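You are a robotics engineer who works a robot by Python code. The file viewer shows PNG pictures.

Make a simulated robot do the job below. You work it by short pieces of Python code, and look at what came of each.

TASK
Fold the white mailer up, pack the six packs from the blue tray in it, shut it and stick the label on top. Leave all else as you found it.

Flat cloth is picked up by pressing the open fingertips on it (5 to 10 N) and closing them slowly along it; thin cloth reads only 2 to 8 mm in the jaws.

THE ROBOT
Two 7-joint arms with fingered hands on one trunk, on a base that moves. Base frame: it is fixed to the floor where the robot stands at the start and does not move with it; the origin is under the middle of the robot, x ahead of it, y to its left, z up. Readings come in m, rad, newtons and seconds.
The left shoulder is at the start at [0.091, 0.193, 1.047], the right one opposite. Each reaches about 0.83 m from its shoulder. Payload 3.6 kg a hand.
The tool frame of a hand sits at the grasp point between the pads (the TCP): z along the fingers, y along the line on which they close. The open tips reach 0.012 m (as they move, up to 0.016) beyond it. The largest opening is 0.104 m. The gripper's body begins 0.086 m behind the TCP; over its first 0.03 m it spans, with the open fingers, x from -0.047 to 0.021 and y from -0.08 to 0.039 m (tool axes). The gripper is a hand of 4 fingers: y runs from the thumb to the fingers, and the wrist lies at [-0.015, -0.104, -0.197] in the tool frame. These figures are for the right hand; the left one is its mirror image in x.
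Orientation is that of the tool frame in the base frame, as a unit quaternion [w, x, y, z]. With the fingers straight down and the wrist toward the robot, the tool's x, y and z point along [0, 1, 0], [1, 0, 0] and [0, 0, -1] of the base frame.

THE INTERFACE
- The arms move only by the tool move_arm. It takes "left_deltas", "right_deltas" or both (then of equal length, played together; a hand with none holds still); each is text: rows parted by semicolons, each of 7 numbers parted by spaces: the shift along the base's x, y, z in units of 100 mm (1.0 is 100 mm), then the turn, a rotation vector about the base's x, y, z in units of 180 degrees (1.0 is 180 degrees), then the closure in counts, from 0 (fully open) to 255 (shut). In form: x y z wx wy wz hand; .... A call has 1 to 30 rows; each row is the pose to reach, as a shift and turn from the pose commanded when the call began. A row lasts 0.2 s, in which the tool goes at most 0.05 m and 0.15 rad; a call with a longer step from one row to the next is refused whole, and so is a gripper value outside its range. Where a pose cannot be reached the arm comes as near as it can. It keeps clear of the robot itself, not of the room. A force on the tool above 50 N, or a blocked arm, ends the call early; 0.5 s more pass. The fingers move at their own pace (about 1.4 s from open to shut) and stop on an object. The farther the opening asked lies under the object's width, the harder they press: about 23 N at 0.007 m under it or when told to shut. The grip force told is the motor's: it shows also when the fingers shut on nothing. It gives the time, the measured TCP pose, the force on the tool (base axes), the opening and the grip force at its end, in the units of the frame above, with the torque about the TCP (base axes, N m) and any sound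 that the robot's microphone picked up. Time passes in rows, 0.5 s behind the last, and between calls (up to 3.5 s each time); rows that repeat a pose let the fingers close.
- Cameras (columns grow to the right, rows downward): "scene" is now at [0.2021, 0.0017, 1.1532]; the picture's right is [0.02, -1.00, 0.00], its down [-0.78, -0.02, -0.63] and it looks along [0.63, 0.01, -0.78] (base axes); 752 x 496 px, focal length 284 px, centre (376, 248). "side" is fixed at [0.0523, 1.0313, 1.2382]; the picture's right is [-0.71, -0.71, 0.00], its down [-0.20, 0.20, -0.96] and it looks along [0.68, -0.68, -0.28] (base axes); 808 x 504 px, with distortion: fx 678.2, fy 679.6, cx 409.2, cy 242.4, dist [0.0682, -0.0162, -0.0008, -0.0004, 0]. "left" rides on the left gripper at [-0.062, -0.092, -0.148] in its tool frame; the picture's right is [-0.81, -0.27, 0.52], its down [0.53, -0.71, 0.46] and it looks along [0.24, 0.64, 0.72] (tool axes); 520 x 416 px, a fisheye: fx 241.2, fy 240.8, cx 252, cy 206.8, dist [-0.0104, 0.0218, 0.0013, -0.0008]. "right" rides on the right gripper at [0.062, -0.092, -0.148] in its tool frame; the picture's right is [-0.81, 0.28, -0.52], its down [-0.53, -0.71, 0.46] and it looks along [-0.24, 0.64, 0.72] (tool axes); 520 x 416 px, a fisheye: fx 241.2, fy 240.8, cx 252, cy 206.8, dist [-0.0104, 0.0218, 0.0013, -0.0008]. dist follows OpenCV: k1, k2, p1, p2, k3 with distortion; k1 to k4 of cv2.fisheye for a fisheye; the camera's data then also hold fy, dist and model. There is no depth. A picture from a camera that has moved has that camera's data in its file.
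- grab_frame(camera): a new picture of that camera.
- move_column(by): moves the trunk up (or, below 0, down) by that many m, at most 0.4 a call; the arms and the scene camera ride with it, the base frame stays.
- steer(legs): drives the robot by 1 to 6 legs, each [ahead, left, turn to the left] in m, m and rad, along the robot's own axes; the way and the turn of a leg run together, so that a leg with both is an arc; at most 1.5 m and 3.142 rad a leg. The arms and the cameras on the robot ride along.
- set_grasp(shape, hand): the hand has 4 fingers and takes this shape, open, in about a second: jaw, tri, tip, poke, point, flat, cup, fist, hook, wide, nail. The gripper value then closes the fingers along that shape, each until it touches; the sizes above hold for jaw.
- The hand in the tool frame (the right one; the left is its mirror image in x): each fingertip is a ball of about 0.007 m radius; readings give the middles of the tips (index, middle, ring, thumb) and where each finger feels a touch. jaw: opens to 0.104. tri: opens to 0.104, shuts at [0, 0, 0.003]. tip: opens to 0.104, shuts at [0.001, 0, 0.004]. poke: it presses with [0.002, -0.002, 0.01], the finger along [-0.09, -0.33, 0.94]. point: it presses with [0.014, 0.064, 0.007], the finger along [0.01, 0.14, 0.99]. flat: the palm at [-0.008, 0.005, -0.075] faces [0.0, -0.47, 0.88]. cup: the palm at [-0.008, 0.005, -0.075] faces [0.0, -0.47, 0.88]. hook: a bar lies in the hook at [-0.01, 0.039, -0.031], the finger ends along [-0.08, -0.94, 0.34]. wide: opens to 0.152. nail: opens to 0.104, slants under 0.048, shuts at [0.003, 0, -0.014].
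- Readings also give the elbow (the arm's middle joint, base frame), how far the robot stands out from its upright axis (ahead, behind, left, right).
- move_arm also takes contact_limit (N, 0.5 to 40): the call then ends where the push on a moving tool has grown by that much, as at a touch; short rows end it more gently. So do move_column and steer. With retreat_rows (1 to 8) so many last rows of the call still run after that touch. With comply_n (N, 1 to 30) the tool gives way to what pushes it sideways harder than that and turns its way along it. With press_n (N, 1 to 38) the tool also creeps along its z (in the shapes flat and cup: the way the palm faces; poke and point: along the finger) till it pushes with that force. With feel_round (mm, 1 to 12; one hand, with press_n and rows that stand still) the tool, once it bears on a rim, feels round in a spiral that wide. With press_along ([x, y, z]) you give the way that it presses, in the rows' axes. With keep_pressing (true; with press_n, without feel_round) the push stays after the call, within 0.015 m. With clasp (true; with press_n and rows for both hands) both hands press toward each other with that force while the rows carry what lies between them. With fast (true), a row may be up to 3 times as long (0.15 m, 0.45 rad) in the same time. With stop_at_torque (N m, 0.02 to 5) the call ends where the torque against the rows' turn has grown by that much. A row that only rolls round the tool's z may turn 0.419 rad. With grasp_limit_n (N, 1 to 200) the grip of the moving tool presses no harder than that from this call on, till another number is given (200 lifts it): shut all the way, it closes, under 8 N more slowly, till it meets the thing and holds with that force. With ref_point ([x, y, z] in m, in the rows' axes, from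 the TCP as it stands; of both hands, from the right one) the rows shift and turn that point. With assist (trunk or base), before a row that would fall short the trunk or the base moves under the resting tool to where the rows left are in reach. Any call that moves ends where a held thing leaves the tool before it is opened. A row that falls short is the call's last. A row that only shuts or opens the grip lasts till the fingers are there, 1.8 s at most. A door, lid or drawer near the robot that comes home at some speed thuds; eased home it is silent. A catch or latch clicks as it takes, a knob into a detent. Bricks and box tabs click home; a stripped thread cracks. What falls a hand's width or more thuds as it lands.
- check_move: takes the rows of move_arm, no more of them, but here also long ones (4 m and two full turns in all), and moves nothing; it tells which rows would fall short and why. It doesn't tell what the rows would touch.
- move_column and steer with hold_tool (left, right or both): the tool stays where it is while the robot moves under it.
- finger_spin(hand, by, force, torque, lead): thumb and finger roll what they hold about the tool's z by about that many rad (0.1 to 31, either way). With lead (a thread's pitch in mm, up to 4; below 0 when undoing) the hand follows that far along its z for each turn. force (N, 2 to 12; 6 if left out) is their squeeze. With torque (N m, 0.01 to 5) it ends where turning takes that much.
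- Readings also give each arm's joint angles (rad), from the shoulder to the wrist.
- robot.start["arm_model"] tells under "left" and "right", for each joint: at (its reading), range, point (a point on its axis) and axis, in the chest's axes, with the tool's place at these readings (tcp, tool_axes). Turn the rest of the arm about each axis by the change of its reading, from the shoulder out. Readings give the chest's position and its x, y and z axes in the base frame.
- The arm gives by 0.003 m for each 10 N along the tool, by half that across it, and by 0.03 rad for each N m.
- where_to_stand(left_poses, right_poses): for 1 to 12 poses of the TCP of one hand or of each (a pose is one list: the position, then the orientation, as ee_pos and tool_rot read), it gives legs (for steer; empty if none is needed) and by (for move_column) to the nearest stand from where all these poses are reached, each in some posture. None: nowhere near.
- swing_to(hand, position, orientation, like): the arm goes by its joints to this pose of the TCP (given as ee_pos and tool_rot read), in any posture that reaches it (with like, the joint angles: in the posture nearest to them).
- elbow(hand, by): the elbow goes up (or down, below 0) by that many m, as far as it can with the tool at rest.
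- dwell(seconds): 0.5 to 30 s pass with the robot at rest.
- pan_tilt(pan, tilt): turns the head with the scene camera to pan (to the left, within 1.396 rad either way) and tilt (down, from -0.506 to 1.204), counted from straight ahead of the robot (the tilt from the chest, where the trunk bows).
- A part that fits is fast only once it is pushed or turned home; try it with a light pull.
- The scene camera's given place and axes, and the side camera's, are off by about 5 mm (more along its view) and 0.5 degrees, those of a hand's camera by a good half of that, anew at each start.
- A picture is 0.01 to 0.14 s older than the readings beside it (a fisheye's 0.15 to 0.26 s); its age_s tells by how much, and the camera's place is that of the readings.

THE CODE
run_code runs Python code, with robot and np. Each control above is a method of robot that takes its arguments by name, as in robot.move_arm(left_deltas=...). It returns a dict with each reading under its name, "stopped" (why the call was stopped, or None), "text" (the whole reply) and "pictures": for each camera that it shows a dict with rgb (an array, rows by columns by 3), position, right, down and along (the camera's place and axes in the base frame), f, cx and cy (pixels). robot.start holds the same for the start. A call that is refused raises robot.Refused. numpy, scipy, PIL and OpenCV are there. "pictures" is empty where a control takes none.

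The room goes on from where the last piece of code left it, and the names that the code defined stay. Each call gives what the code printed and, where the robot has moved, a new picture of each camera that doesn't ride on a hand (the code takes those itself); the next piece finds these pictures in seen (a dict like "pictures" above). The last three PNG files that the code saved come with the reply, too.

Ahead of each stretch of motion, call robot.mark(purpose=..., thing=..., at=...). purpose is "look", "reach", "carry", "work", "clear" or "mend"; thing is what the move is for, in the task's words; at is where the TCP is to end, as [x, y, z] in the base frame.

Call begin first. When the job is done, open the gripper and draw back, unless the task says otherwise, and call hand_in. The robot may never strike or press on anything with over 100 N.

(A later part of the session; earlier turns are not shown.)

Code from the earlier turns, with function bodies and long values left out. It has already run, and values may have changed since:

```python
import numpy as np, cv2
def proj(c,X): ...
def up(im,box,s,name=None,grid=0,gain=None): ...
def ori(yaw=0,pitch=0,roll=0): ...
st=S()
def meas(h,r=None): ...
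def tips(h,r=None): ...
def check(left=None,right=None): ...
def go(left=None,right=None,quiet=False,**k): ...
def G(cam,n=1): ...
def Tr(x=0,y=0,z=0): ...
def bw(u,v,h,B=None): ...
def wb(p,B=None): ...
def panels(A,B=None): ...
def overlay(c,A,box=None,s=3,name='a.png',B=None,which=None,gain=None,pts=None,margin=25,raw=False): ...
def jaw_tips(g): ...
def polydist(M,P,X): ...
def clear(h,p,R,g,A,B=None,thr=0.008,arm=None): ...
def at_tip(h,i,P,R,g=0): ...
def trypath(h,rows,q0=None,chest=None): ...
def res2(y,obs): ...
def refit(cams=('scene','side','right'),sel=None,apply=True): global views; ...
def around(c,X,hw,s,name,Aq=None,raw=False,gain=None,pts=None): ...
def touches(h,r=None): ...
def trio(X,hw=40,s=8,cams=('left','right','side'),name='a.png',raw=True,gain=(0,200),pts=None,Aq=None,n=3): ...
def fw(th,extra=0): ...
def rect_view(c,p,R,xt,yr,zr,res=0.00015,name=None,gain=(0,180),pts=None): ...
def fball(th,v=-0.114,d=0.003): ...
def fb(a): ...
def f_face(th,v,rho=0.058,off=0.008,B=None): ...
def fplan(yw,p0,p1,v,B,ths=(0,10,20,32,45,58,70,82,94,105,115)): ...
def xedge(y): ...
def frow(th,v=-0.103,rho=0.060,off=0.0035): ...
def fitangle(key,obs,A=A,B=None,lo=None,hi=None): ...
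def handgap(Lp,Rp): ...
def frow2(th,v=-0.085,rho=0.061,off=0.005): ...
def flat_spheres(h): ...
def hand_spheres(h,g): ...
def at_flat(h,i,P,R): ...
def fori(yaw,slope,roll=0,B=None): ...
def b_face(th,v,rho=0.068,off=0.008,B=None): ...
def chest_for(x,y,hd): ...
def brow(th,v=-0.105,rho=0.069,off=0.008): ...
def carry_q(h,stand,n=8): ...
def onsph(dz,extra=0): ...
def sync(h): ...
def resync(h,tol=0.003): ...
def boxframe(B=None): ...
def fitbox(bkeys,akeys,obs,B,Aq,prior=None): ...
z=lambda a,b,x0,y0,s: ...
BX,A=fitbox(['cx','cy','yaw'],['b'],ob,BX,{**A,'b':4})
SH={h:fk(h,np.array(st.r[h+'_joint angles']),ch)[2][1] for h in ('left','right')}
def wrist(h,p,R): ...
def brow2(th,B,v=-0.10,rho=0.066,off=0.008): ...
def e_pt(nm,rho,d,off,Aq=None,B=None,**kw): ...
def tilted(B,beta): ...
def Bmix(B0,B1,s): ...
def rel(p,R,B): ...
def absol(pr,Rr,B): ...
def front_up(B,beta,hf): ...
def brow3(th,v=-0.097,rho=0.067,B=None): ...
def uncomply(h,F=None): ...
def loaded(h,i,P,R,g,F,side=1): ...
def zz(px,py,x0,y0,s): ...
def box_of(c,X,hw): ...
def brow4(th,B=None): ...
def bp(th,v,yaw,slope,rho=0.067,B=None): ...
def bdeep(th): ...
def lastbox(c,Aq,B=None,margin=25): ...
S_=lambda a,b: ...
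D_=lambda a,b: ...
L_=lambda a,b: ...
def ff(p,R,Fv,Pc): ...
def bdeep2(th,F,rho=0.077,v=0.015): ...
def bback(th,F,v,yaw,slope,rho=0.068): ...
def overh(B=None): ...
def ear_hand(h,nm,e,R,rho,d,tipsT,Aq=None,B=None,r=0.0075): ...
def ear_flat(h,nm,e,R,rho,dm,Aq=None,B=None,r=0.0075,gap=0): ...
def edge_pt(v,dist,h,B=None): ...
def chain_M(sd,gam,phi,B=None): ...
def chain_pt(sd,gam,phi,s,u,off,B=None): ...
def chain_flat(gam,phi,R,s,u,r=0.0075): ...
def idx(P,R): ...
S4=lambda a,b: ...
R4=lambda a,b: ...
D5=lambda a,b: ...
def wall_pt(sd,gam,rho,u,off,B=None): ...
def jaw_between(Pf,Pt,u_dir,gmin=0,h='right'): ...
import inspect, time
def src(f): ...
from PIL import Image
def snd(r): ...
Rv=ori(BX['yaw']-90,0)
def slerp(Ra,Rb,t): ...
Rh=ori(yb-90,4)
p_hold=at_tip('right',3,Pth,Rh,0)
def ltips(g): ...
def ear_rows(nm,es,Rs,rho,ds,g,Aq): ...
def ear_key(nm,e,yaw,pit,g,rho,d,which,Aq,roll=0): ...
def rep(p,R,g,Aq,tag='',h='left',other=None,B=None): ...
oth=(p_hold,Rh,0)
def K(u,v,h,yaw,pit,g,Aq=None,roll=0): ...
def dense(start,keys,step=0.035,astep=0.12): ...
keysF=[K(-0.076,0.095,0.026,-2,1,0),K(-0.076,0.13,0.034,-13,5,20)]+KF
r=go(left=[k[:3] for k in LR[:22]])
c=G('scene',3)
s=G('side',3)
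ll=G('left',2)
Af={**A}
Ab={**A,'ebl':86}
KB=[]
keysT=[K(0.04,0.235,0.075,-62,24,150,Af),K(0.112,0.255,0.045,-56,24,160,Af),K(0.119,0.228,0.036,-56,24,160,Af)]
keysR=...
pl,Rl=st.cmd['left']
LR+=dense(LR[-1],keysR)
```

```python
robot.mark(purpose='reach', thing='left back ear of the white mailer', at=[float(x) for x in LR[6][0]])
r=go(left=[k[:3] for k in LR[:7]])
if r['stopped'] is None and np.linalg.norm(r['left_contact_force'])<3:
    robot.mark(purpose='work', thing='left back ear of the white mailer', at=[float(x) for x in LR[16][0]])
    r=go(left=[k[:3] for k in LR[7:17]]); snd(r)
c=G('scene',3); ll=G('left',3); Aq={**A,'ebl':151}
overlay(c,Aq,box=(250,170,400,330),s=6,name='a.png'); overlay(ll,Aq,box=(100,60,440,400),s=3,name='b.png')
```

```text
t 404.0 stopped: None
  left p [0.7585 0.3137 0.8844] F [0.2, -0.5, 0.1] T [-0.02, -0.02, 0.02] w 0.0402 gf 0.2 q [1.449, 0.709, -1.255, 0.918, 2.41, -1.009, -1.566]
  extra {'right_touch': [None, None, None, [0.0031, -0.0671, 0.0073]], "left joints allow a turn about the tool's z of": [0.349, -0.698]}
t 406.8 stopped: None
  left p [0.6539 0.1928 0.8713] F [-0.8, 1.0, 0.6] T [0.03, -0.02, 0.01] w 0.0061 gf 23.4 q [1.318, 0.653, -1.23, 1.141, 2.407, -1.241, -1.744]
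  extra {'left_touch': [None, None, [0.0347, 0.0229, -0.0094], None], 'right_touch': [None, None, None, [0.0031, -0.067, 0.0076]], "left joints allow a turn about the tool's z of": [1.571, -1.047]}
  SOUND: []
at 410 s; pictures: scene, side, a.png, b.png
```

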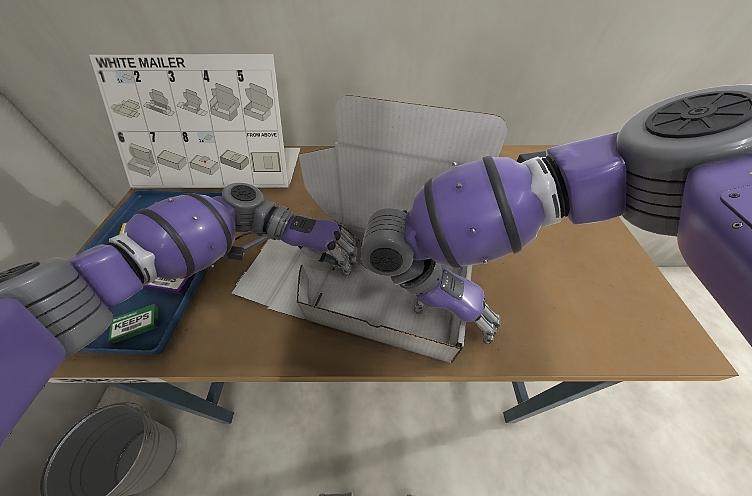

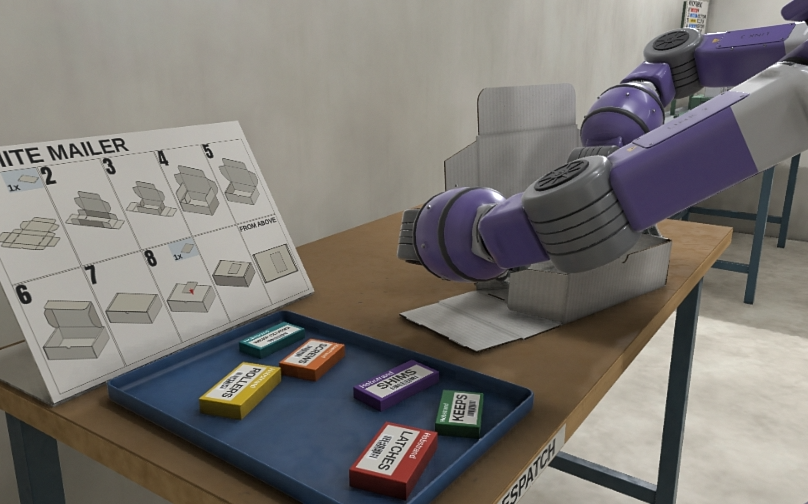

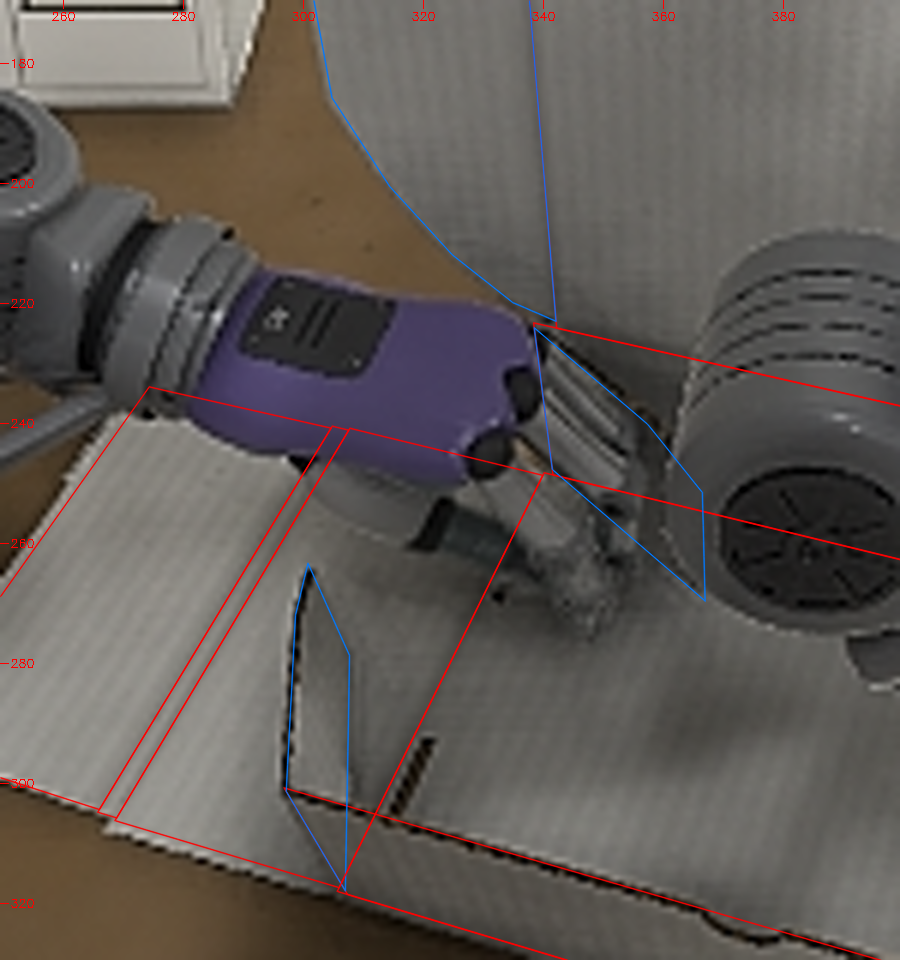

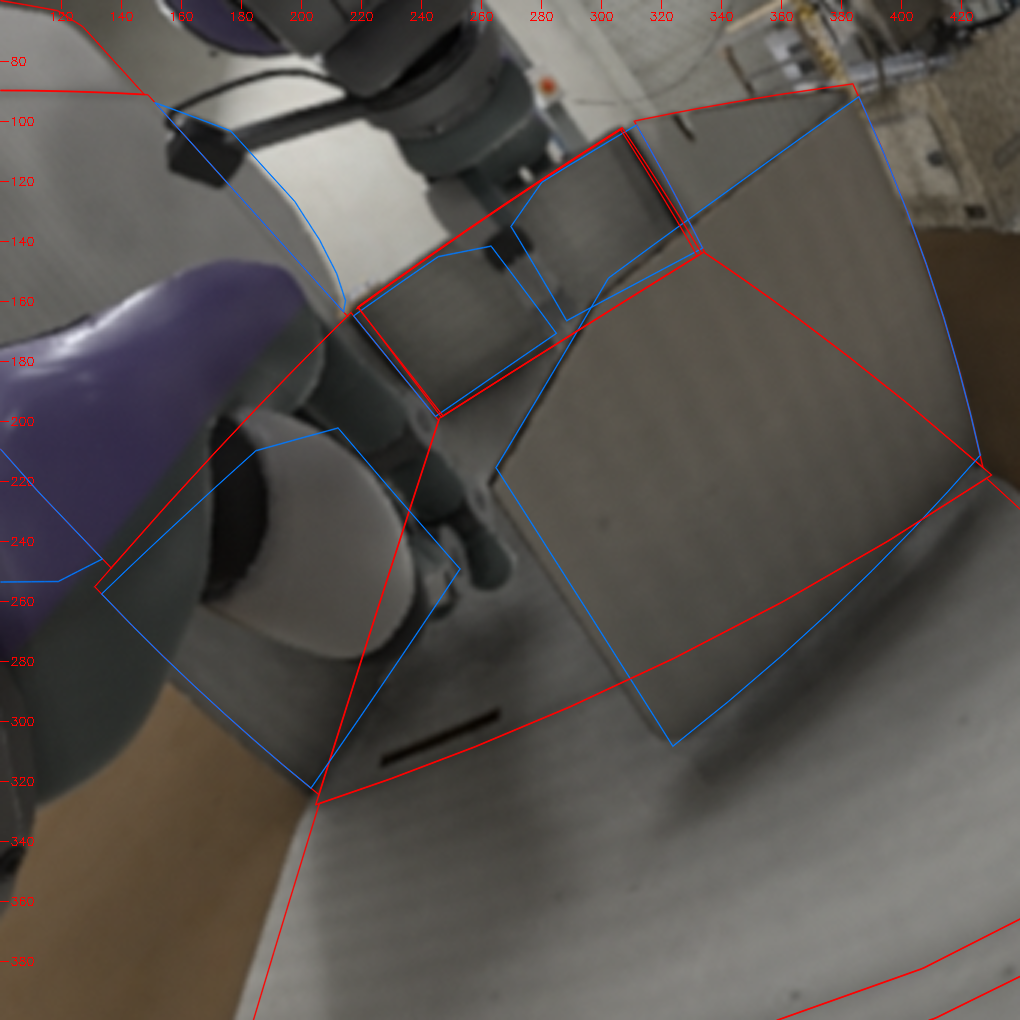

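```python
Ab={**A,'ebl':86}
keysR=[K(0.029,0.112,0.022,-85,33,255,{**A,'ebl':130}),K(0.03,0.135,0.024,-84,33,255,{**A,'ebl':102}),K(0.034,0.165,0.027,-82,33,255,Ab),K(0.022,0.195,0.028,-80,33,255,Ab),K(-0.01,0.2,0.028,-80,32,255,Ab),K(-0.045,0.19,0.026,-80,32,255,Ab)]
KF2=[ear_key('efl',e,-80,32,255,0.024,0.048,[0,1,2,3],Ab) for e in (66,85,110,130,151)]
KF2[0]=K(-0.052,0.168,0.026,-80,32,255,Ab); KF2[1]=K(-0.048,0.148,0.026,-80,32,255,{**Ab,'efl':87}); KF2[2]=K(-0.042,0.13,0.026,-80,32,255,{**Ab,'efl':110})
LR=dense((*st.cmd['left'],255,{**A,'ebl':151}),keysR+KF2)
for i,k in enumerate(LR): rep(*k,tag=str(i),other=oth)
print(trypath('left',[k[:3] for k in LR])[0])
robot.mark(purpose='work', thing='left front ear of the white mailer', at=[float(x) for x in LR[-1][0]])
r=go(left=[k[:3] for k in LR]); snd(r)
c=G('scene',3); ll=G('left',3); Aq={**Ab,'efl':151}
overlay(c,Aq,box=(250,170,400,330),s=6,name='a.png'); overlay(ll,Aq,box=(100,60,440,400),s=3,name='b.png')
```

```text
0 [0.029 0.112 0.022] 255 | middle/ebl:2 ring/ebl:-6 | 0.112 reach 0.54
1 [0.03  0.135 0.024] 255 | index/ebl:1 middle/ebl:-0 ring/ebl:-1 | 0.129 reach 0.54
2 [0.034 0.165 0.027] 255 |  | 0.154 reach 0.55
3 [0.022 0.195 0.028] 255 |  | 0.178 reach 0.55
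4 [-0.01   0.2    0.028] 255 |  | 0.178 reach 0.53
5 [-0.027  0.195  0.027] 255 |  | 0.174 reach 0.52
6 [-0.045  0.19   0.026] 255 |  | 0.171 reach 0.5
7 [-0.052  0.168  0.026] 255 | index/efl:6 middle/efl:1 ring/efl:-1 | 0.153 reach 0.49
8 [-0.048  0.148  0.026] 255 | index/efl:-1 middle/efl:1 ring/efl:4 | 0.134 reach 0.48
9 [-0.042  0.13   0.026] 255 | index/efl:-2 | 0.118 reach 0.47
10 [-0.041  0.115  0.027] 255 | index/efl:1 | 0.104 reach 0.47
11 [-0.052  0.101  0.026] 255 | index/efl:1 | 0.095 reach 0.45
err 0.000 0.0 margin [1.68 1.06 1.4  0.89 0.47 0.57 1.21] elb [0.3  0.48 1.04]
t 413.9 stopped: None
  left p [0.5743 0.2065 0.875 ] F [0.7, 1.2, 0.9] T [-0.01, 0.04, -0.02] w 0.0 gf 22.5 q [1.133, 0.965, -1.182, 1.618, 2.417, -0.977, -1.684]
  extra {'left_touch': [[-0.0107, 0.0133, -0.0088], None, None, None], 'right_touch': [None, None, None, [0.0031, -0.0678, 0.0076]], "left joints allow a turn about the tool's z of": [2.094, -0.873]}
  SOUND: []
at 418 s; pictures: scene, side, a.png, b.png
```

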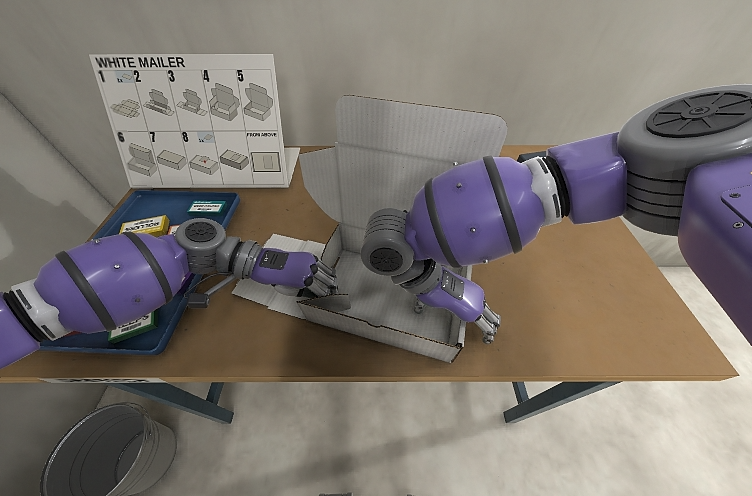

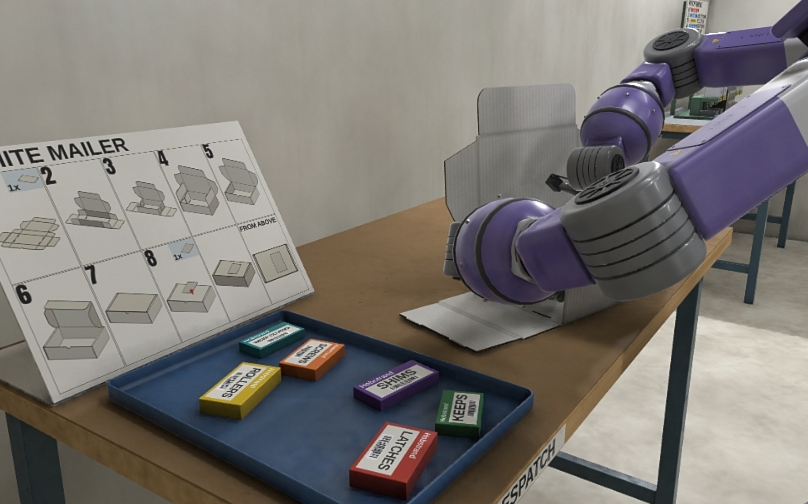

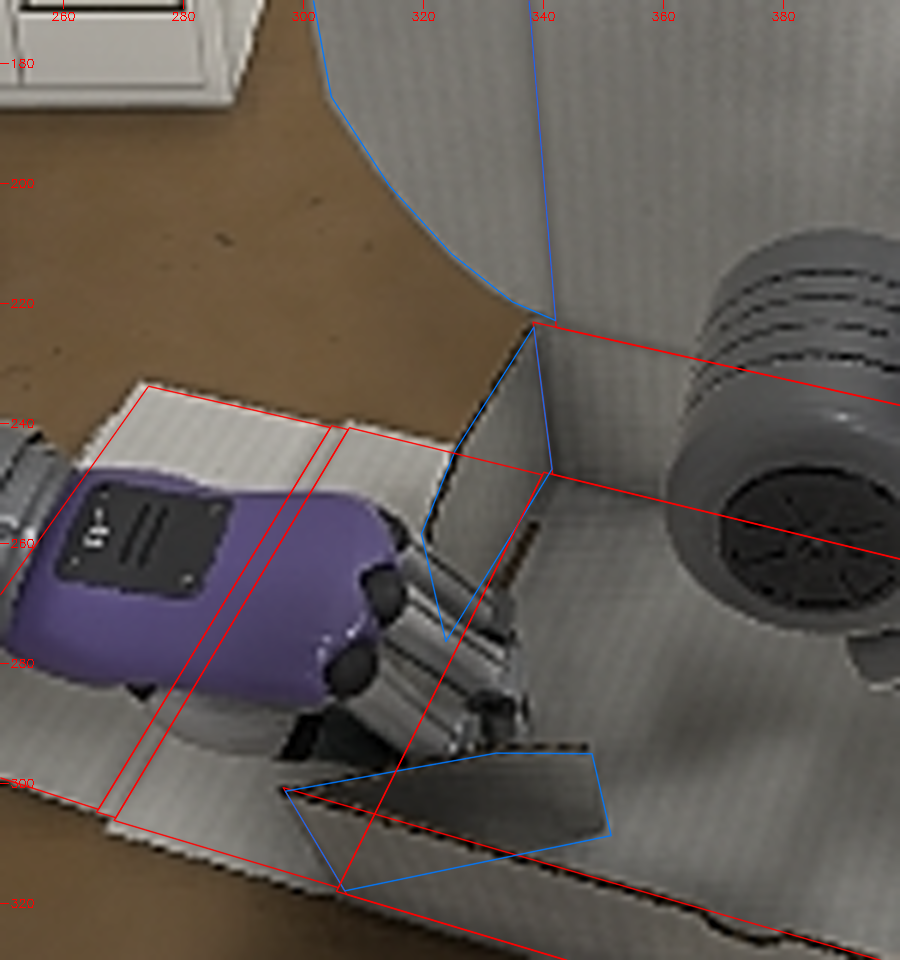

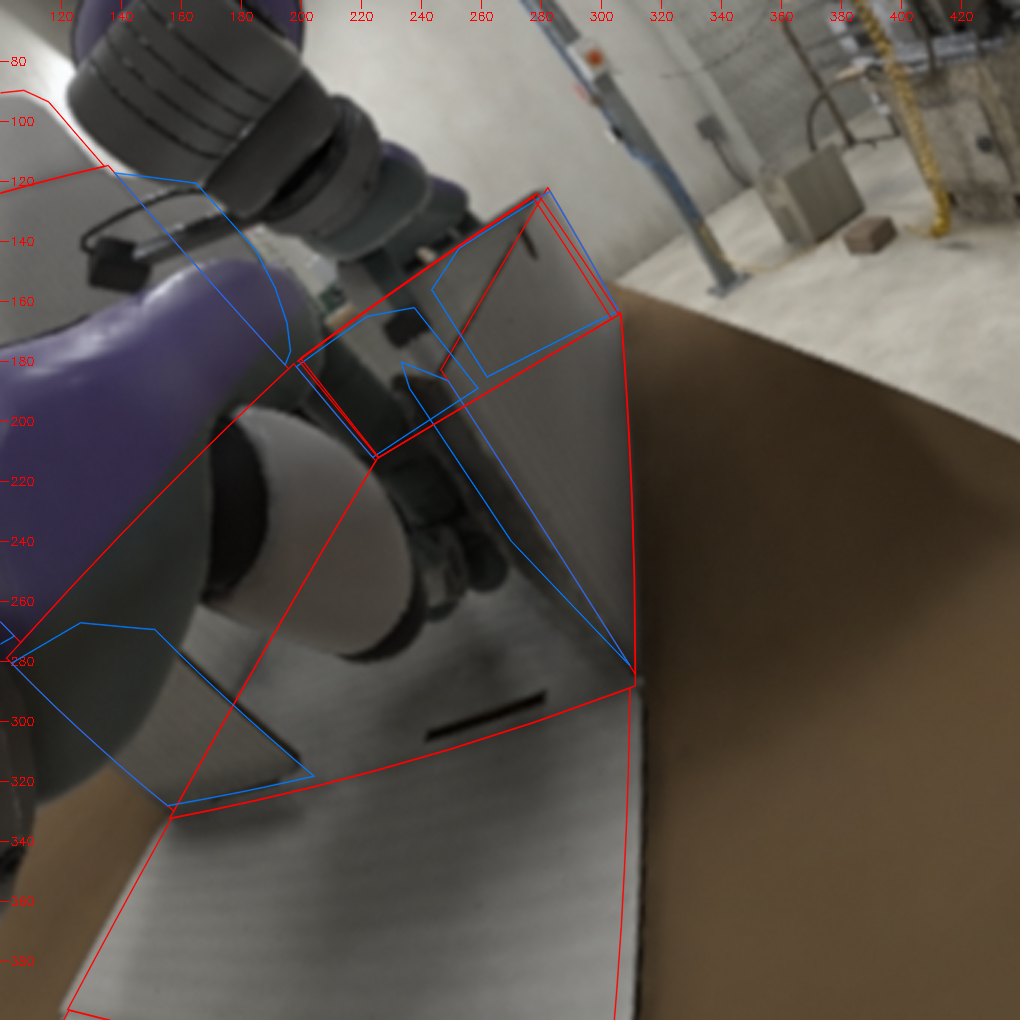

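```python
A.update({'efl':86,'ebl':88})
def rolled(th,B=None):
    B=B or BX; t=np.radians(th); vv,hh=0.1346,0.0015
    c_=bw(0,-vv+vv*np.cos(t)-hh*np.sin(t),-hh+vv*np.sin(t)+hh*np.cos(t),B)
    return dict(cx=c_[0],cy=c_[1],z=c_[2],yaw=B['yaw'],roll=th)
def KB_(u,v,h,yaw,pit,g,B,Aq=None):
    M=boxframe(B); return ((M@[u,v,h,1])[:3], M[:3,:3]@ori(yaw,pit), g, Aq or A)
B17=rolled(17)
print('edge',wb(chain_pt('l',0,0,0.079,0,0,B17)).round(3))
# right pinch and tilt
for th in (0,8,17):
    B=rolled(th); k=KB_(-0.005,-0.1297,0.055,-90,0,235,B); print(th,wb(k[0]).round(3),clear('right',k[0],k[1],235,A,B,thr=0.008))
# left: waiting and insertion
for v in (0.33,0.30,0.28,0.27,0.26,0.25):
    k=K(-0.035,v,0.045,-75,43,128); print(v,clear('left',k[0],k[1],128,A,B17,thr=0.015),round(np.linalg.norm(wrist('left',k[0],k[1])-SH['left']),3), wrist('left',k[0],k[1]).round(3))
k=K(-0.035,0.33,0.045,-75,43,128); print('flat',clear('left',k[0],k[1],128,A,None,thr=0.03))
# right: open and press while the floor comes down
for th,v,h,pit,g in [(17,-0.145,0.052,-15,220),(17,-0.14,0.05,-11,170),(17,-0.134,0.047,-7,110),(17,-0.129,0.043,-3,50),(17,-0.125,0.037,1,0),(12,-0.122,0.029,2,0),(6,-0.12,0.022,3,0),(0,-0.118,0.0146,4,0)]:
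    k=K(-0.008,v,h,-90,pit,g); print(th,clear('right',k[0],k[1],g,A,rolled(th),thr=0.008))
```

```text
edge [0.    0.277 0.126]
0 [-0.005 -0.13   0.055] index/efr:5 middle/efr:3 ring/efr:4 thumb/efr:4 index/ebr:4 thumb/ebr:8 index/sr:-1 middle/sr:-1 ring/sr:0 thumb/sr:7 index/tr:3 middle/tr:3 ring/tr:2 thumb/tr:3 index/ir:6 middle/ir:6 ring/ir:7 thumb/ir:0
8 [-0.005 -0.138  0.055] index/efr:5 middle/efr:3 ring/efr:4 thumb/efr:4 index/ebr:4 thumb/ebr:8 index/sr:-1 middle/sr:-1 ring/sr:0 thumb/sr:7 index/tr:3 middle/tr:3 ring/tr:2 thumb/tr:3 index/ir:6 middle/ir:6 ring/ir:7 thumb/ir:0
17 [-0.005 -0.146  0.054] index/efr:5 middle/efr:3 ring/efr:4 thumb/efr:4 index/ebr:4 thumb/ebr:8 index/sr:-1 middle/sr:-1 ring/sr:0 thumb/sr:7 index/tr:3 middle/tr:3 ring/tr:2 thumb/tr:3 index/ir:6 middle/ir:6 ring/ir:7 thumb/ir:0
0.33 thumb/table:15 0.606 [0.598 0.642 0.97 ]
0.3 thumb/table:15 0.585 [0.595 0.612 0.97 ]
0.28 thumb/table:15 0.571 [0.592 0.592 0.97 ]
0.27 index/il:11 middle/il:12 ring/il:13 thumb/table:15 0.564 [0.591 0.582 0.97 ]
0.26 index/il:4 middle/il:6 ring/il:7 palm/il:8 thumb/table:15 0.558 [0.59  0.572 0.97 ]
0.25 index/il:-2 middle/il:-1 ring/il:2 palm/il:-2 thumb/table:15 0.551 [0.589 0.562 0.97 ]
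flat thumb/table:15
17 index/efr:6 middle/efr:5 ring/efr:6 thumb/efr:7 index/ebr:7 index/sr:1 middle/sr:2 ring/sr:2 index/tr:3 middle/tr:4 ring/tr:5 thumb/tr:7 index/ir:8 thumb/ir:4
17 index/sr:4 middle/sr:5 ring/sr:7 index/tr:5 middle/tr:6 ring/tr:8
17 index/sr:5 index/tr:5
17 index/sr:5 index/tr:5
17 thumb/floor:4 index/sr:1 index/tr:1 index/ir:7
12 thumb/floor:1 index/sr:0 middle/sr:6 index/tr:0 middle/tr:6 index/ir:6
6 thumb/floor:1 index/sr:2 middle/sr:5 ring/sr:7 index/tr:2 middle/tr:5 ring/tr:7 index/ir:7
0 thumb/floor:-0 index/sr:3 middle/sr:5 ring/sr:6 index/tr:3 middle/tr:5 ring/tr:6 thumb/table:3
at 418 s; pictures: none, as the robot has not moved
```

```python
def mind(h,p,R,g,Aq,B,names):
    a,na=hand_spheres(h,g); X=p+a[:,:3]@R.T; PN=panels(Aq,B); best=(9,None,None,None)
    for nm in names:
        M,poly=PN[nm][0],np.array(PN[nm][1]); L=(X-M[:3,3])@M[:3,:3]
        lo,hi=poly[:,:2].min(0),poly[:,:2].max(0); C=np.clip(L[:,:2],lo,hi)
        d=np.sqrt(((L[:,:2]-C)**2).sum(1)+L[:,2]**2)-a[:,3]-0.0015; i=d.argmin()
        if d[i]<best[0]: best=(d[i],nm,na[i],np.round([C[i,0],C[i,1],L[i,2]],3),np.round(a[i,:3],3))
    return best
def gam_eq(p,R,g,B=None,phi=0):
    for gam in np.arange(100,-1,-0.5):
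        b=mind('left',p,R,g,{**A,'sl':gam,'tl':phi},B,['sl','tl','il'])
        if b[0]<0: return gam+0.5,b
    return 0,b
for th,v in [(17,0.255),(12,0.245),(6,0.235),(0,0.225),(0,0.21),(0,0.235)]:
    k=K(-0.035,v,0.047,-73,42,128); print(th,v,gam_eq(k[0],k[1],128,rolled(th)))
print()
for v,h,yaw,pit,g in [(0.21,0.065,-76,44,120),(0.2,0.085,-80,46,110),(0.185,0.1,-84,48,100),(0.168,0.108,-88,50,90)]:
    k=K(-0.03,v,h,yaw,pit,g); print(v,h,gam_eq(k[0],k[1],g),round(np.linalg.norm(wrist('left',k[0],k[1])-SH['left']),3))
```

```text
17 0.255 (np.float64(1.0), (np.float64(-0.001237167702559007), 'il', 'index', array([-0.049,  0.076, -0.009]), array([-0.006,  0.027, -0.072])))
12 0.245 (np.float64(17.5), (np.float64(-0.0005862267263661834), 'il', 'palm', array([-0.053,  0.076, -0.012]), array([-0.006,  0.024, -0.088])))
6 0.235 (np.float64(33.5), (np.float64(-0.0006321854672633434), 'il', 'index', array([-0.049,  0.072, -0.01 ]), array([-0.006,  0.027, -0.072])))
0 0.225 (np.float64(51.0), (np.float64(-0.000662110124812721), 'il', 'index', array([-0.033,  0.008, -0.008]), array([-0.006,  0.033,  0.004])))
0 0.21 (np.float64(59.0), (np.float64(-0.0006867806212491052), 'tl', 'index', array([-0.033,  0.005, -0.008]), array([-0.006,  0.033,  0.004])))
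0 0.235 (np.float64(47.5), (np.float64(-0.00042844530208658487), 'il', 'middle', array([-0.025,  0.062, -0.009]), array([ 0.011,  0.035, -0.041])))

0.21 0.065 (np.float64(65.5), (np.float64(-0.0003409928153795326), 'il', 'index', array([-0.029,  0.014, -0.008]), array([-0.006,  0.034,  0.003]))) 0.524
0.2 0.085 (np.float64(75.0), (np.float64(-0.00030400789735370677), 'il', 'index', array([-0.031,  0.03 , -0.008]), array([-0.006,  0.036,  0.003]))) 0.525
0.185 0.1 (np.float64(83.5), (np.float64(-0.0007313576955339262), 'il', 'index', array([-0.033,  0.043, -0.008]), array([-0.006,  0.038,  0.003]))) 0.525
0.168 0.108 (np.float64(91.0), (np.float64(-0.0010458966145695018), 'il', 'index', array([-0.035,  0.052, -0.007]), array([-0.006,  0.04 ,  0.003]))) 0.527
at 418 s; pictures: none, as the robot has not moved
```

```python
keysL=[K(-0.042,0.118,0.027,-80,32,255),K(-0.042,0.14,0.028,-80,32,255),K(-0.04,0.175,0.035,-78,31,240),K(-0.035,0.35,0.062,-62,26,128)]
LR=dense((*st.cmd['left'],255,A),keysL)
ph,Rhh=st.cmd['right']
RR=[(ph,Rhh,0)]*3+[(p_hold+[0,-0.004,0.0],Rh,0)]
for v,h,t,g in [(-0.122,0.028,.3,30),(-0.125,0.04,.6,70),(-0.128,0.05,1,110),(-0.1297,0.055,1,150),(-0.1297,0.055,1,190),(-0.1297,0.055,1,230),(-0.1297,0.055,1,255),(-0.1297,0.055,1,255)]:
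    RR.append((bw(-0.003,v,h),slerp(Rh,Rv,t),g))
n=max(len(LR),len(RR)); LR+= [LR[-1]]*(n-len(LR)); RR+=[RR[-1]]*(n-len(RR))
for k,q in zip(LR,RR): print(wb(k[0]).round(3),clear('left',*k[:3],A,thr=0.005),'|',clear('right',*q,A,thr=0.003),handgap(k[:3],q)[0])
print(trypath('left',[k[:3] for k in LR])[0], trypath('right',RR)[0])
robot.mark(purpose='reach', thing='right wall of the white mailer, to tip it', at=[float(x) for x in RR[-1][0]])
r=go(left=[k[:3] for k in LR],right=RR); snd(r)
c=G('scene',3); overlay(c,A,name='a.png',s=3)
ll=G('left',3); overlay(ll,A,box=(100,60,440,400),s=3,name='b.png')
```

```text
[-0.042  0.118  0.027] index/efl:-1 middle/efl:-3 ring/efl:-2 thumb/efl:-8 | thumb/floor:-6 palm/sr:2 palm/tr:2 middle/table:3 thumb/table:-10 0.098
[-0.042  0.14   0.028] index/efl:-8 middle/efl:-8 ring/efl:-5 thumb/efl:4 | thumb/floor:-6 palm/sr:2 palm/tr:2 middle/table:3 thumb/table:-10 0.117
[-0.041  0.157  0.031]  | thumb/floor:-6 palm/sr:2 palm/tr:2 middle/table:3 thumb/table:-10 0.131
[-0.04   0.175  0.035]  | thumb/floor:-0 thumb/table:3 0.156
[-0.039  0.204  0.039]  |  0.19
[-0.038  0.233  0.044]  |  0.226
[-0.038  0.262  0.048]  |  0.262
[-0.037  0.292  0.053]  |  0.289
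[-0.036  0.321  0.057]  |  0.311
[-0.035  0.35   0.062]  | index/sr:0 middle/sr:0 ring/sr:1 thumb/ir:1 0.334
[-0.035  0.35   0.062]  | middle/efr:-1 ring/efr:-0 thumb/efr:1 index/ebr:-1 index/sr:-5 middle/sr:-5 ring/sr:-4 thumb/sr:3 index/tr:0 middle/tr:0 ring/tr:-1 thumb/tr:-0 index/ir:2 middle/ir:2 ring/ir:3 thumb/ir:-4 0.334
[-0.035  0.35   0.062]  | middle/efr:-1 ring/efr:-0 thumb/efr:1 index/ebr:-1 index/sr:-5 middle/sr:-5 ring/sr:-4 thumb/sr:3 index/tr:0 middle/tr:0 ring/tr:-1 thumb/tr:-0 index/ir:2 middle/ir:2 ring/ir:3 thumb/ir:-4 0.334
err 0.000 0.0 margin [1.84 1.35 1.44 0.97 0.45 0.57 1.3 ] elb [0.3  0.51 1.1 ] err 0.000 0.0 margin [0.87 0.62 0.41 0.62 1.32 0.24 2.78] elb [ 0.59 -0.17  1.25]
t 422.6 stopped: None
  left p [0.6183 0.4514 0.912 ] F [-0.6, 0.2, 0.6] T [0.04, -0.02, -0.02] w 0.0491 gf 0.1 q [1.272, 1.112, -1.105, 1.056, 2.541, -1.344, -1.784]
  right p [ 0.5973 -0.0277  0.9081] F [-0.1, 0.5, -0.1] T [-0.04, 0.02, -0.02] w 0.0084 gf 23.2 q [2.028, 0.382, -2.033, 1.897, -1.529, 1.775, 0.201]
  extra {'left_mean force': [0.07, -0.08, -0.16], 'right_mean force': [-0.12, 0.15, -0.12], 'right_touch': [[0.0074, 0.0039, 0.0032], [-0.01, 0.0021, 0.0034], [-0.0272, 0.001, 0.0004], [0.0004, -0.0053, 0.002]], "left joints allow a turn about the tool's z of": [1.396, -1.047], "right joints allow a turn about the tool's z of": [3.142, -2.793]}
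  SOUND: []
at 423 s; pictures: scene, side, a.png, b.png
```

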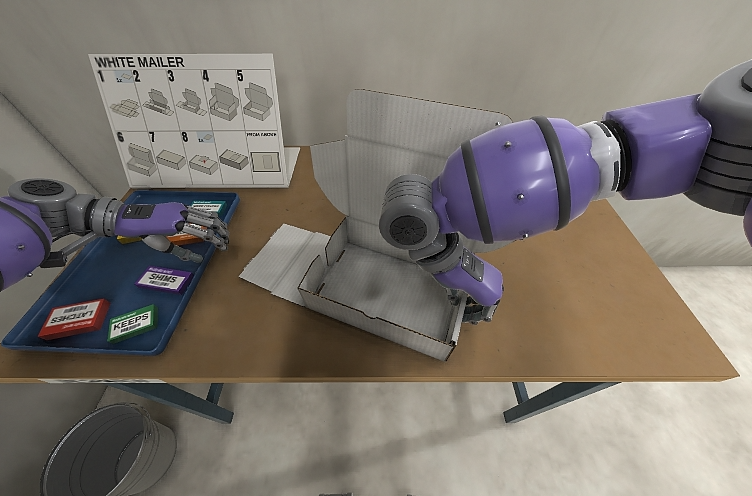

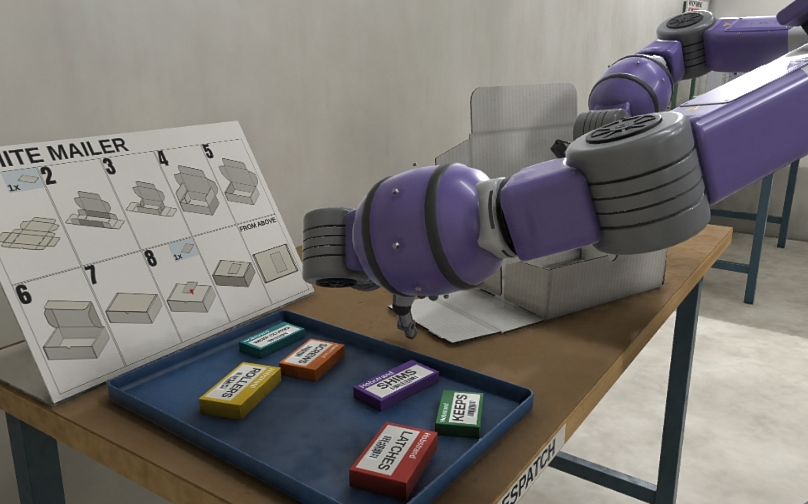

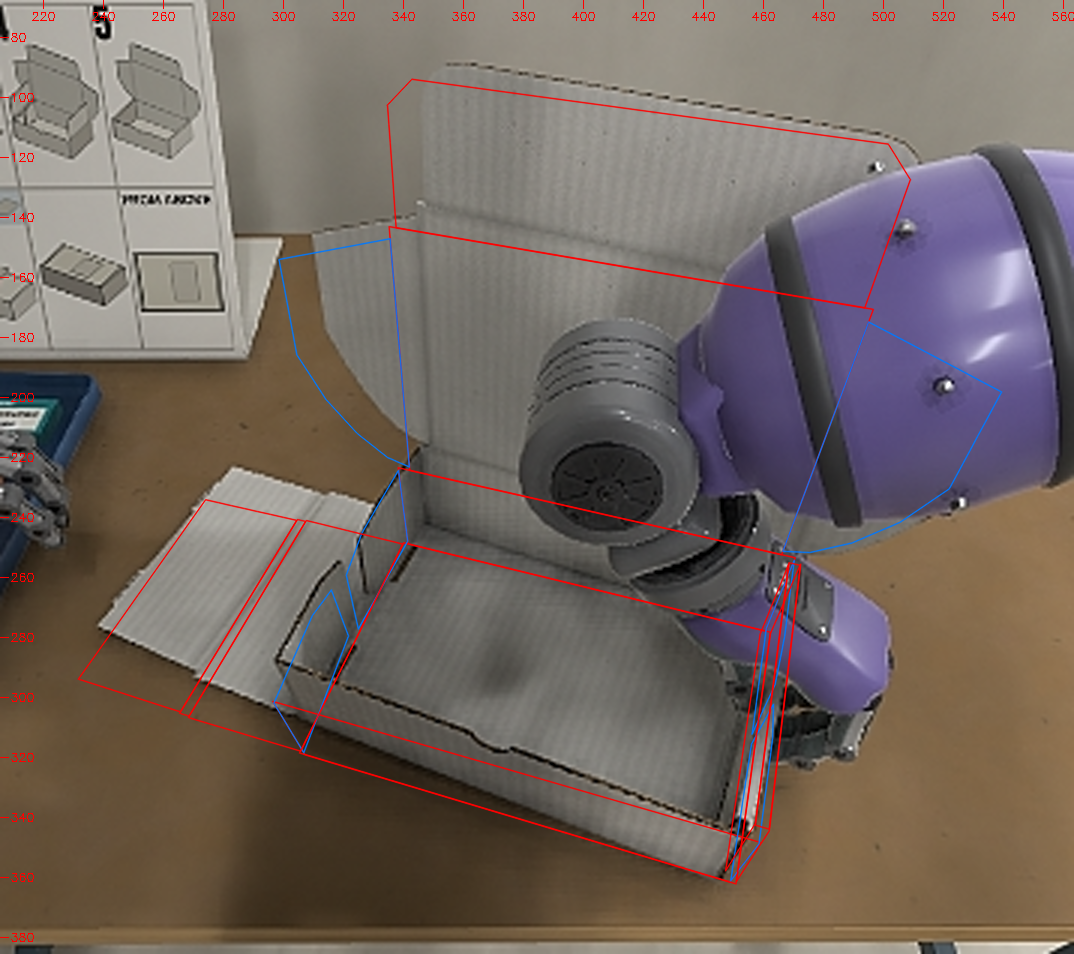

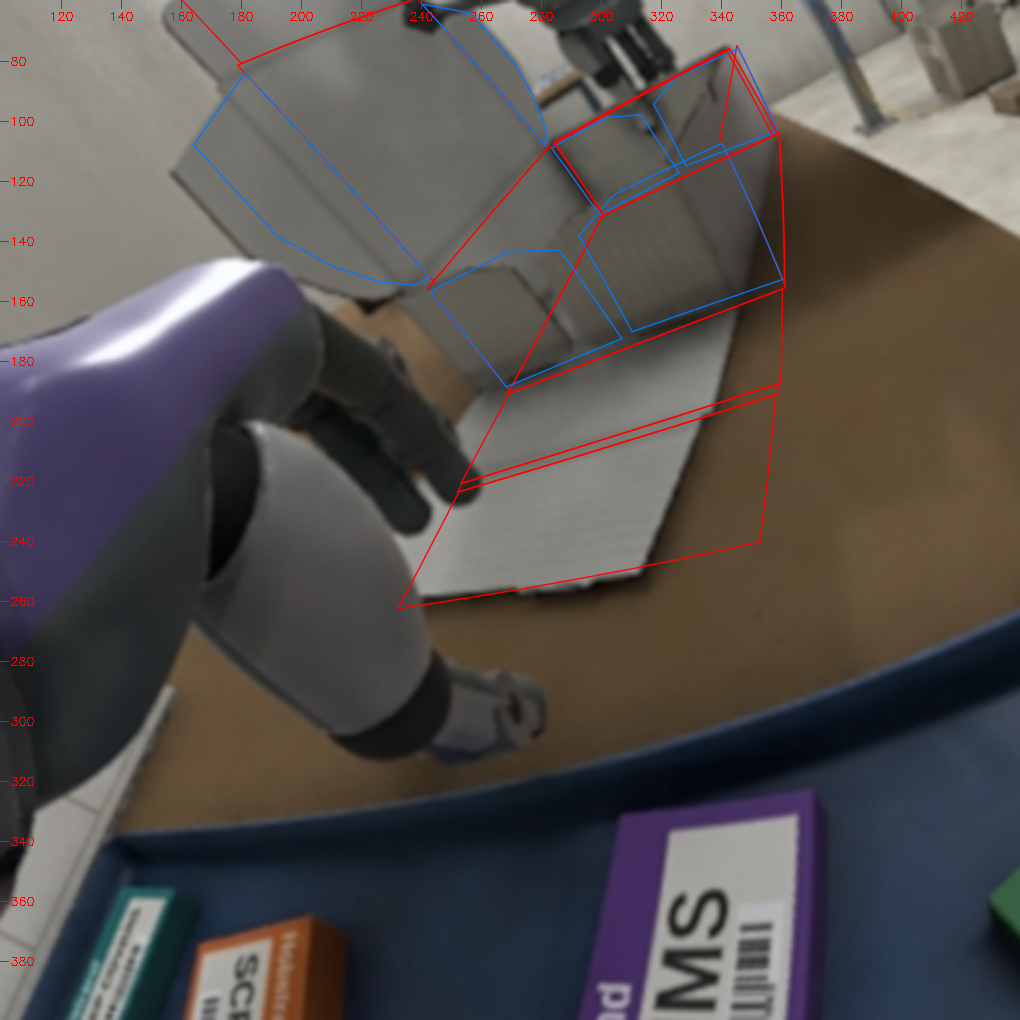

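```python
from scipy.optimize import least_squares
def PP(nm,x,y,off=0):
    return lambda B,Aq:(panels(Aq,B)[nm][0]@[x,y,off,1])[:3]
def fit2(bk,ak,obs,B=None,Aq=None,extra=None):
    B=dict(B or BX); Aq=dict(Aq or A)
    def unpack(x): return {**B,**dict(zip(bk,x[:len(bk)]))},{**Aq,**dict(zip(ak,x[len(bk):]))}
    def res(x):
        b,a=unpack(x)
        if extra: b=extra(b)
        return np.concatenate([np.ravel(proj(c_,f(b,a)))-np.array(px) for c_,px,f in obs])
    x0=np.array([B.get(k,0) for k in bk]+[Aq[k] for k in ak],float)
    o=least_squares(res,x0,x_scale=[0.01 if k in('cx','cy','z') else 1 for k in bk]+[1]*len(ak),loss='soft_l1')
    b,a=unpack(o.x); print({k:round(float(b[k]),4) for k in bk},{k:round(float(a[k]),1) for k in ak},'res',np.round(o.fun,1))
    return b,a
PN=panels(A,BX)
for k in PN: print(k,np.round(PN[k][1],4).tolist())
c=G('scene',4)
up(c['rgb'],(225,195,375,330),7,'a.png',grid=10); up(c['rgb'],(400,300,490,375),11,'b.png',grid=10)
```

```text
floor [[-0.0863, -0.1331], [0.0863, -0.1331], [0.0863, 0.1331], [-0.0863, 0.1331]]
f [[0.0, -0.1296], [-0.0778, -0.1296], [-0.0778, 0.1296], [0.0, 0.1296]]
efl [[-0.003, 0.0], [-0.0755, 0.0], [-0.073, 0.057], [-0.061, 0.0824], [-0.003, 0.0824]]
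efr [[-0.003, 0.0], [-0.0755, 0.0], [-0.073, -0.057], [-0.061, -0.0824], [-0.003, -0.0824]]
b [[0.0, -0.1296], [0.0778, -0.1296], [0.0778, 0.1296], [0.0, 0.1296]]
ebl [[0.003, 0.0], [0.0755, 0.0], [0.073, 0.057], [0.061, 0.0824], [0.003, 0.0824]]
ebr [[0.003, 0.0], [0.0755, 0.0], [0.073, -0.057], [0.061, -0.0824], [0.003, -0.0824]]
lid [[0.0, -0.1214], [0.1687, -0.1214], [0.1687, 0.1214], [0.0, 0.1214]]
tuck [[0.0, -0.1175], [0.06, -0.117], [0.0726, -0.104], [0.0726, 0.104], [0.06, 0.117], [0.0, 0.1175]]
dl [[0.003, 0.0], [0.007, 0.015], [0.022, 0.035], [0.045, 0.054], [0.075, 0.069], [0.138, 0.069], [0.162, 0.0]]
dr [[0.003, 0.0], [0.007, -0.015], [0.022, -0.035], [0.045, -0.054], [0.075, -0.069], [0.138, -0.069], [0.162, 0.0]]
sl [[-0.085, 0.0], [0.085, 0.0], [0.085, 0.0778], [-0.085, 0.0778]]
tl [[-0.084, 0.0], [0.084, 0.0], [0.084, 0.0068], [-0.084, 0.0068]]
il [[-0.083, 0.0], [0.083, 0.0], [0.0815, 0.076], [-0.0815, 0.076]]
sr [[-0.085, 0.0], [0.085, 0.0], [0.085, -0.0778], [-0.085, -0.0778]]
tr [[-0.084, 0.0], [0.084, 0.0], [0.084, -0.0068], [-0.084, -0.0068]]
ir [[-0.083, 0.0], [0.083, 0.0], [0.0815, -0.076], [-0.0815, -0.076]]
at 423 s; pictures: a.png, b.png
```

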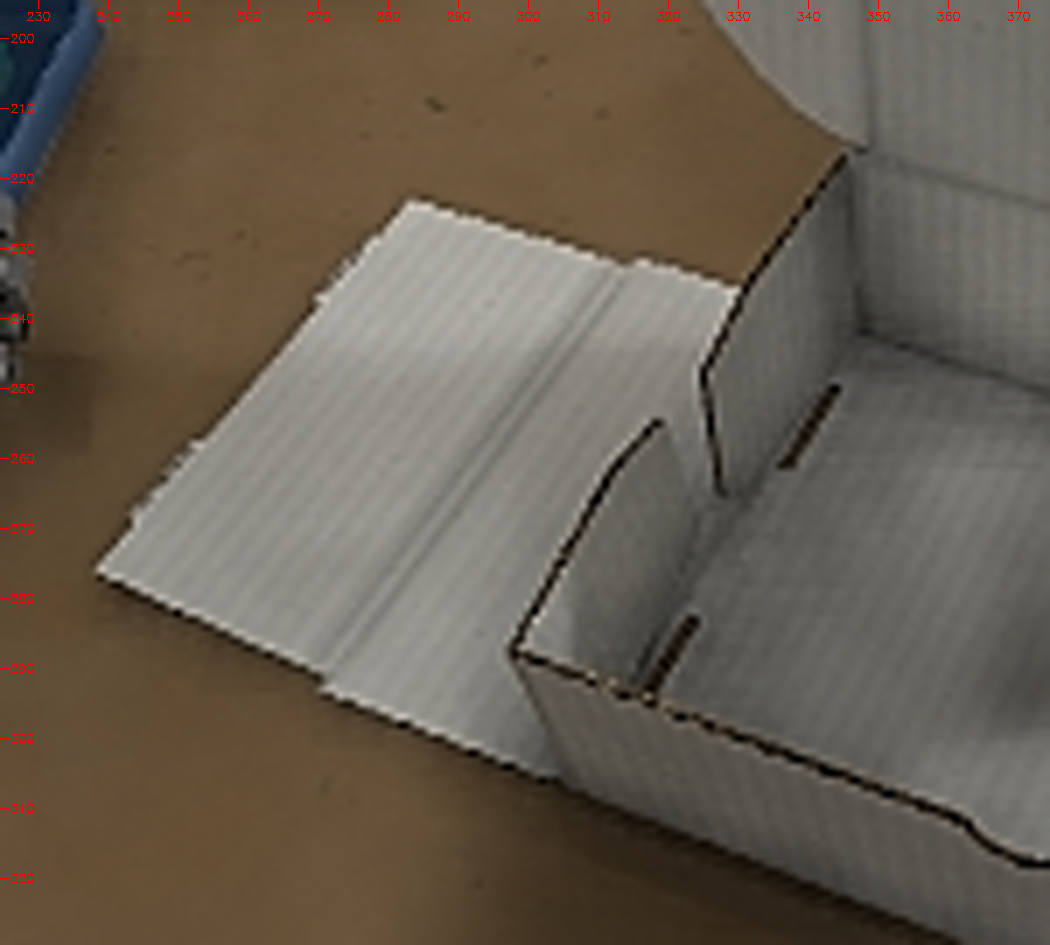

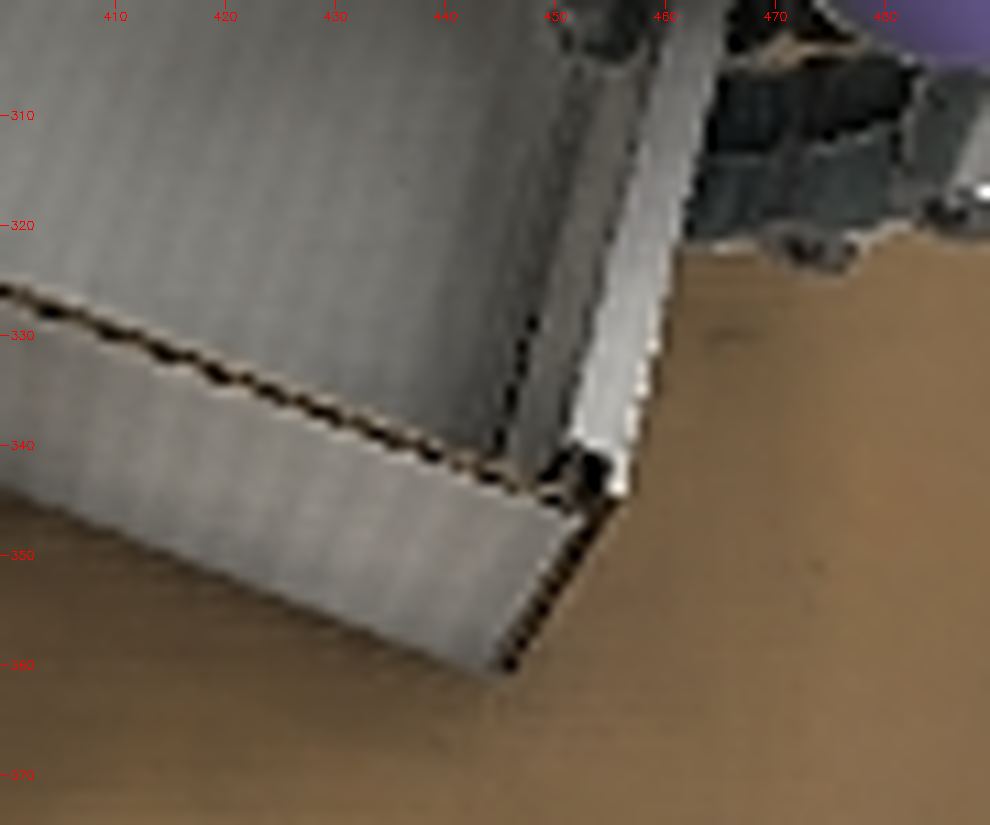

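```python
def Z(x0,y0,s): return lambda x,y:(x0+x/s-0.5,y0+y/s-0.5)
z1=Z(225,195,7); z2=Z(400,300,11)
obs=[(c,z1(410,198),PP('il',0.0815,0.076,0.0015)),(c,z1(93,572),PP('il',-0.0815,0.076,0.0015)),(c,z1(316,692),PP('sl',-0.0863,0.0778,0.0015)),(c,z1(640,257),PP('sl',0.0863,0.0778,0.0015)),
     (c,z1(512,652),PP('f',-0.0778,0.1296)),(c,z1(848,152),PP('b',0.0778,0.1296)),(c,z1(660,422),PP('efl',-0.061,0.0824)),(c,z1(703,375),PP('ebl',0.061,0.0824)),(c,z1(722,495),PP('ebl',0.003,0.0824)),
     (c,z2(590,512),PP('f',-0.0778,-0.1296)),(c,z2(500,675),PP('floor',-0.0863,-0.1331))]
Bn,An=fit2(['cx','cy','yaw'],['f','b','efl','ebl'],obs)
print(wb(meas('right')[0],Bn))
```

```text
{'cx': 0.6246, 'cy': 0.1003, 'yaw': -11.1491} {'f': 87.0, 'b': 85.4, 'efl': 84.2, 'ebl': 86.7} res [ 0.6  0.7  0.7  1.3  1.7 -0.5 -0.5  0.6  0.1  0.2 -0.  -0.5  0.1 -0.4 -0.2 -0.3  0.   1.8 -1.4 -0.3 -0.2  0.1]
[-0.0021 -0.1309  0.0561]
at 423 s; pictures: none, as the robot has not moved
```

```python
BX.update({k:float(Bn[k]) for k in ('cx','cy','yaw')}); A.update({'f':87,'b':86,'efl':84,'ebl':87}); yb=BX['yaw']
print('left now',wb(st.cmd['left'][0]).round(3),[wb(t).round(3) for t in tips('left')])
B15=rolled(15.5)
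for u,v,h,yaw,pit in [(-0.06,0.31,0.05,-60,34),(-0.055,0.28,0.047,-64,40),(-0.05,0.265,0.047,-67,42),(-0.05,0.255,0.047,-68,42)]:
    k=K(u,v,h,yaw,pit,128); print(v,gam_eq(k[0],k[1],128,B15)[0],mind('left',k[0],k[1],128,A,B15,['il'])[:5],round(np.linalg.norm(wrist('left',k[0],k[1])-SH['left']),3))
print(st.r['chest position'] if 'chest position' in st.r else [k for k in st.r])
```

```text
left now [-0.075  0.343  0.062] [array([-0.063,  0.314,  0.071]), array([-0.047,  0.323,  0.071]), array([-0.035,  0.333,  0.074]), array([-0.09 ,  0.367,  0.043])]
0.31 0 (np.float64(0.020427679021076433), 'il', 'index', array([-0.064,  0.076, -0.02 ]), array([-0.006,  0.031, -0.041])) 0.555
0.28 0 (np.float64(0.002614011676467768), 'il', 'index', array([-0.065,  0.076, -0.011]), array([-0.006,  0.03 , -0.051])) 0.56
0.265 2.5 (np.float64(-0.0062457202197267764), 'il', 'index', array([-0.063,  0.076, -0.003]), array([-0.006,  0.028, -0.062])) 0.564
0.255 5.5 (np.float64(-0.009672003091328827), 'il', 'index', array([-0.063,  0.069, -0.001]), array([-0.006,  0.028, -0.062])) 0.559
[0.2362, 0.0458, 1.2312]
at 423 s; pictures: none, as the robot has not moved
```

```python
p0,R0=st.cmd['right']; M0=boxframe(BX); 
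def carry(B,p,R,M0):
    T=boxframe(B)@np.linalg.inv(M0); return T[:3,:3]@p+T[:3,3],T[:3,:3]@R
RR=[(p0+[0,0,-0.003],R0,255)]
for th in (1.5,4,7,10,13,15.5):
    p,R=carry(rolled(th),p0,R0,M0); RR.append((p+[0,0,-0.0035],R,255))
print(trypath('right',RR)[0])
robot.mark(purpose='work', thing='tip the white mailer to lift its left side panel', at=[float(x) for x in RR[-1][0]])
r=go(right=RR); snd(r)
c=G('scene',3); overlay(c,A,B=B15,name='a.png',s=3)
ll=G('left',3); overlay(ll,A,B=B15,box=(100,20,440,360),s=3,name='b.png')
```

```text
err 0.000 0.0 margin [0.9  0.78 0.49 0.39 1.18 0.26 2.79] elb [ 0.58 -0.26  1.23]
t 424.5 stopped: None
  right p [ 0.595  -0.0428  0.9053] F [1.0, 1.5, 5.6] T [-0.07, -0.02, -0.02] w 0.0079 gf 23.3 q [2.039, 0.635, -2.023, 2.108, -1.684, 1.566, 0.185]
  extra {'right_touch': [[0.0076, 0.0038, 0.0027], [-0.0114, 0.0023, 0.0016], [-0.027, -0.0001, -0.0003], [0.0002, -0.0069, 0.0006]], "right joints allow a turn about the tool's z of": [3.316, -1.396]}
  SOUND: []
at 425 s; pictures: scene, side, a.png, b.png
```

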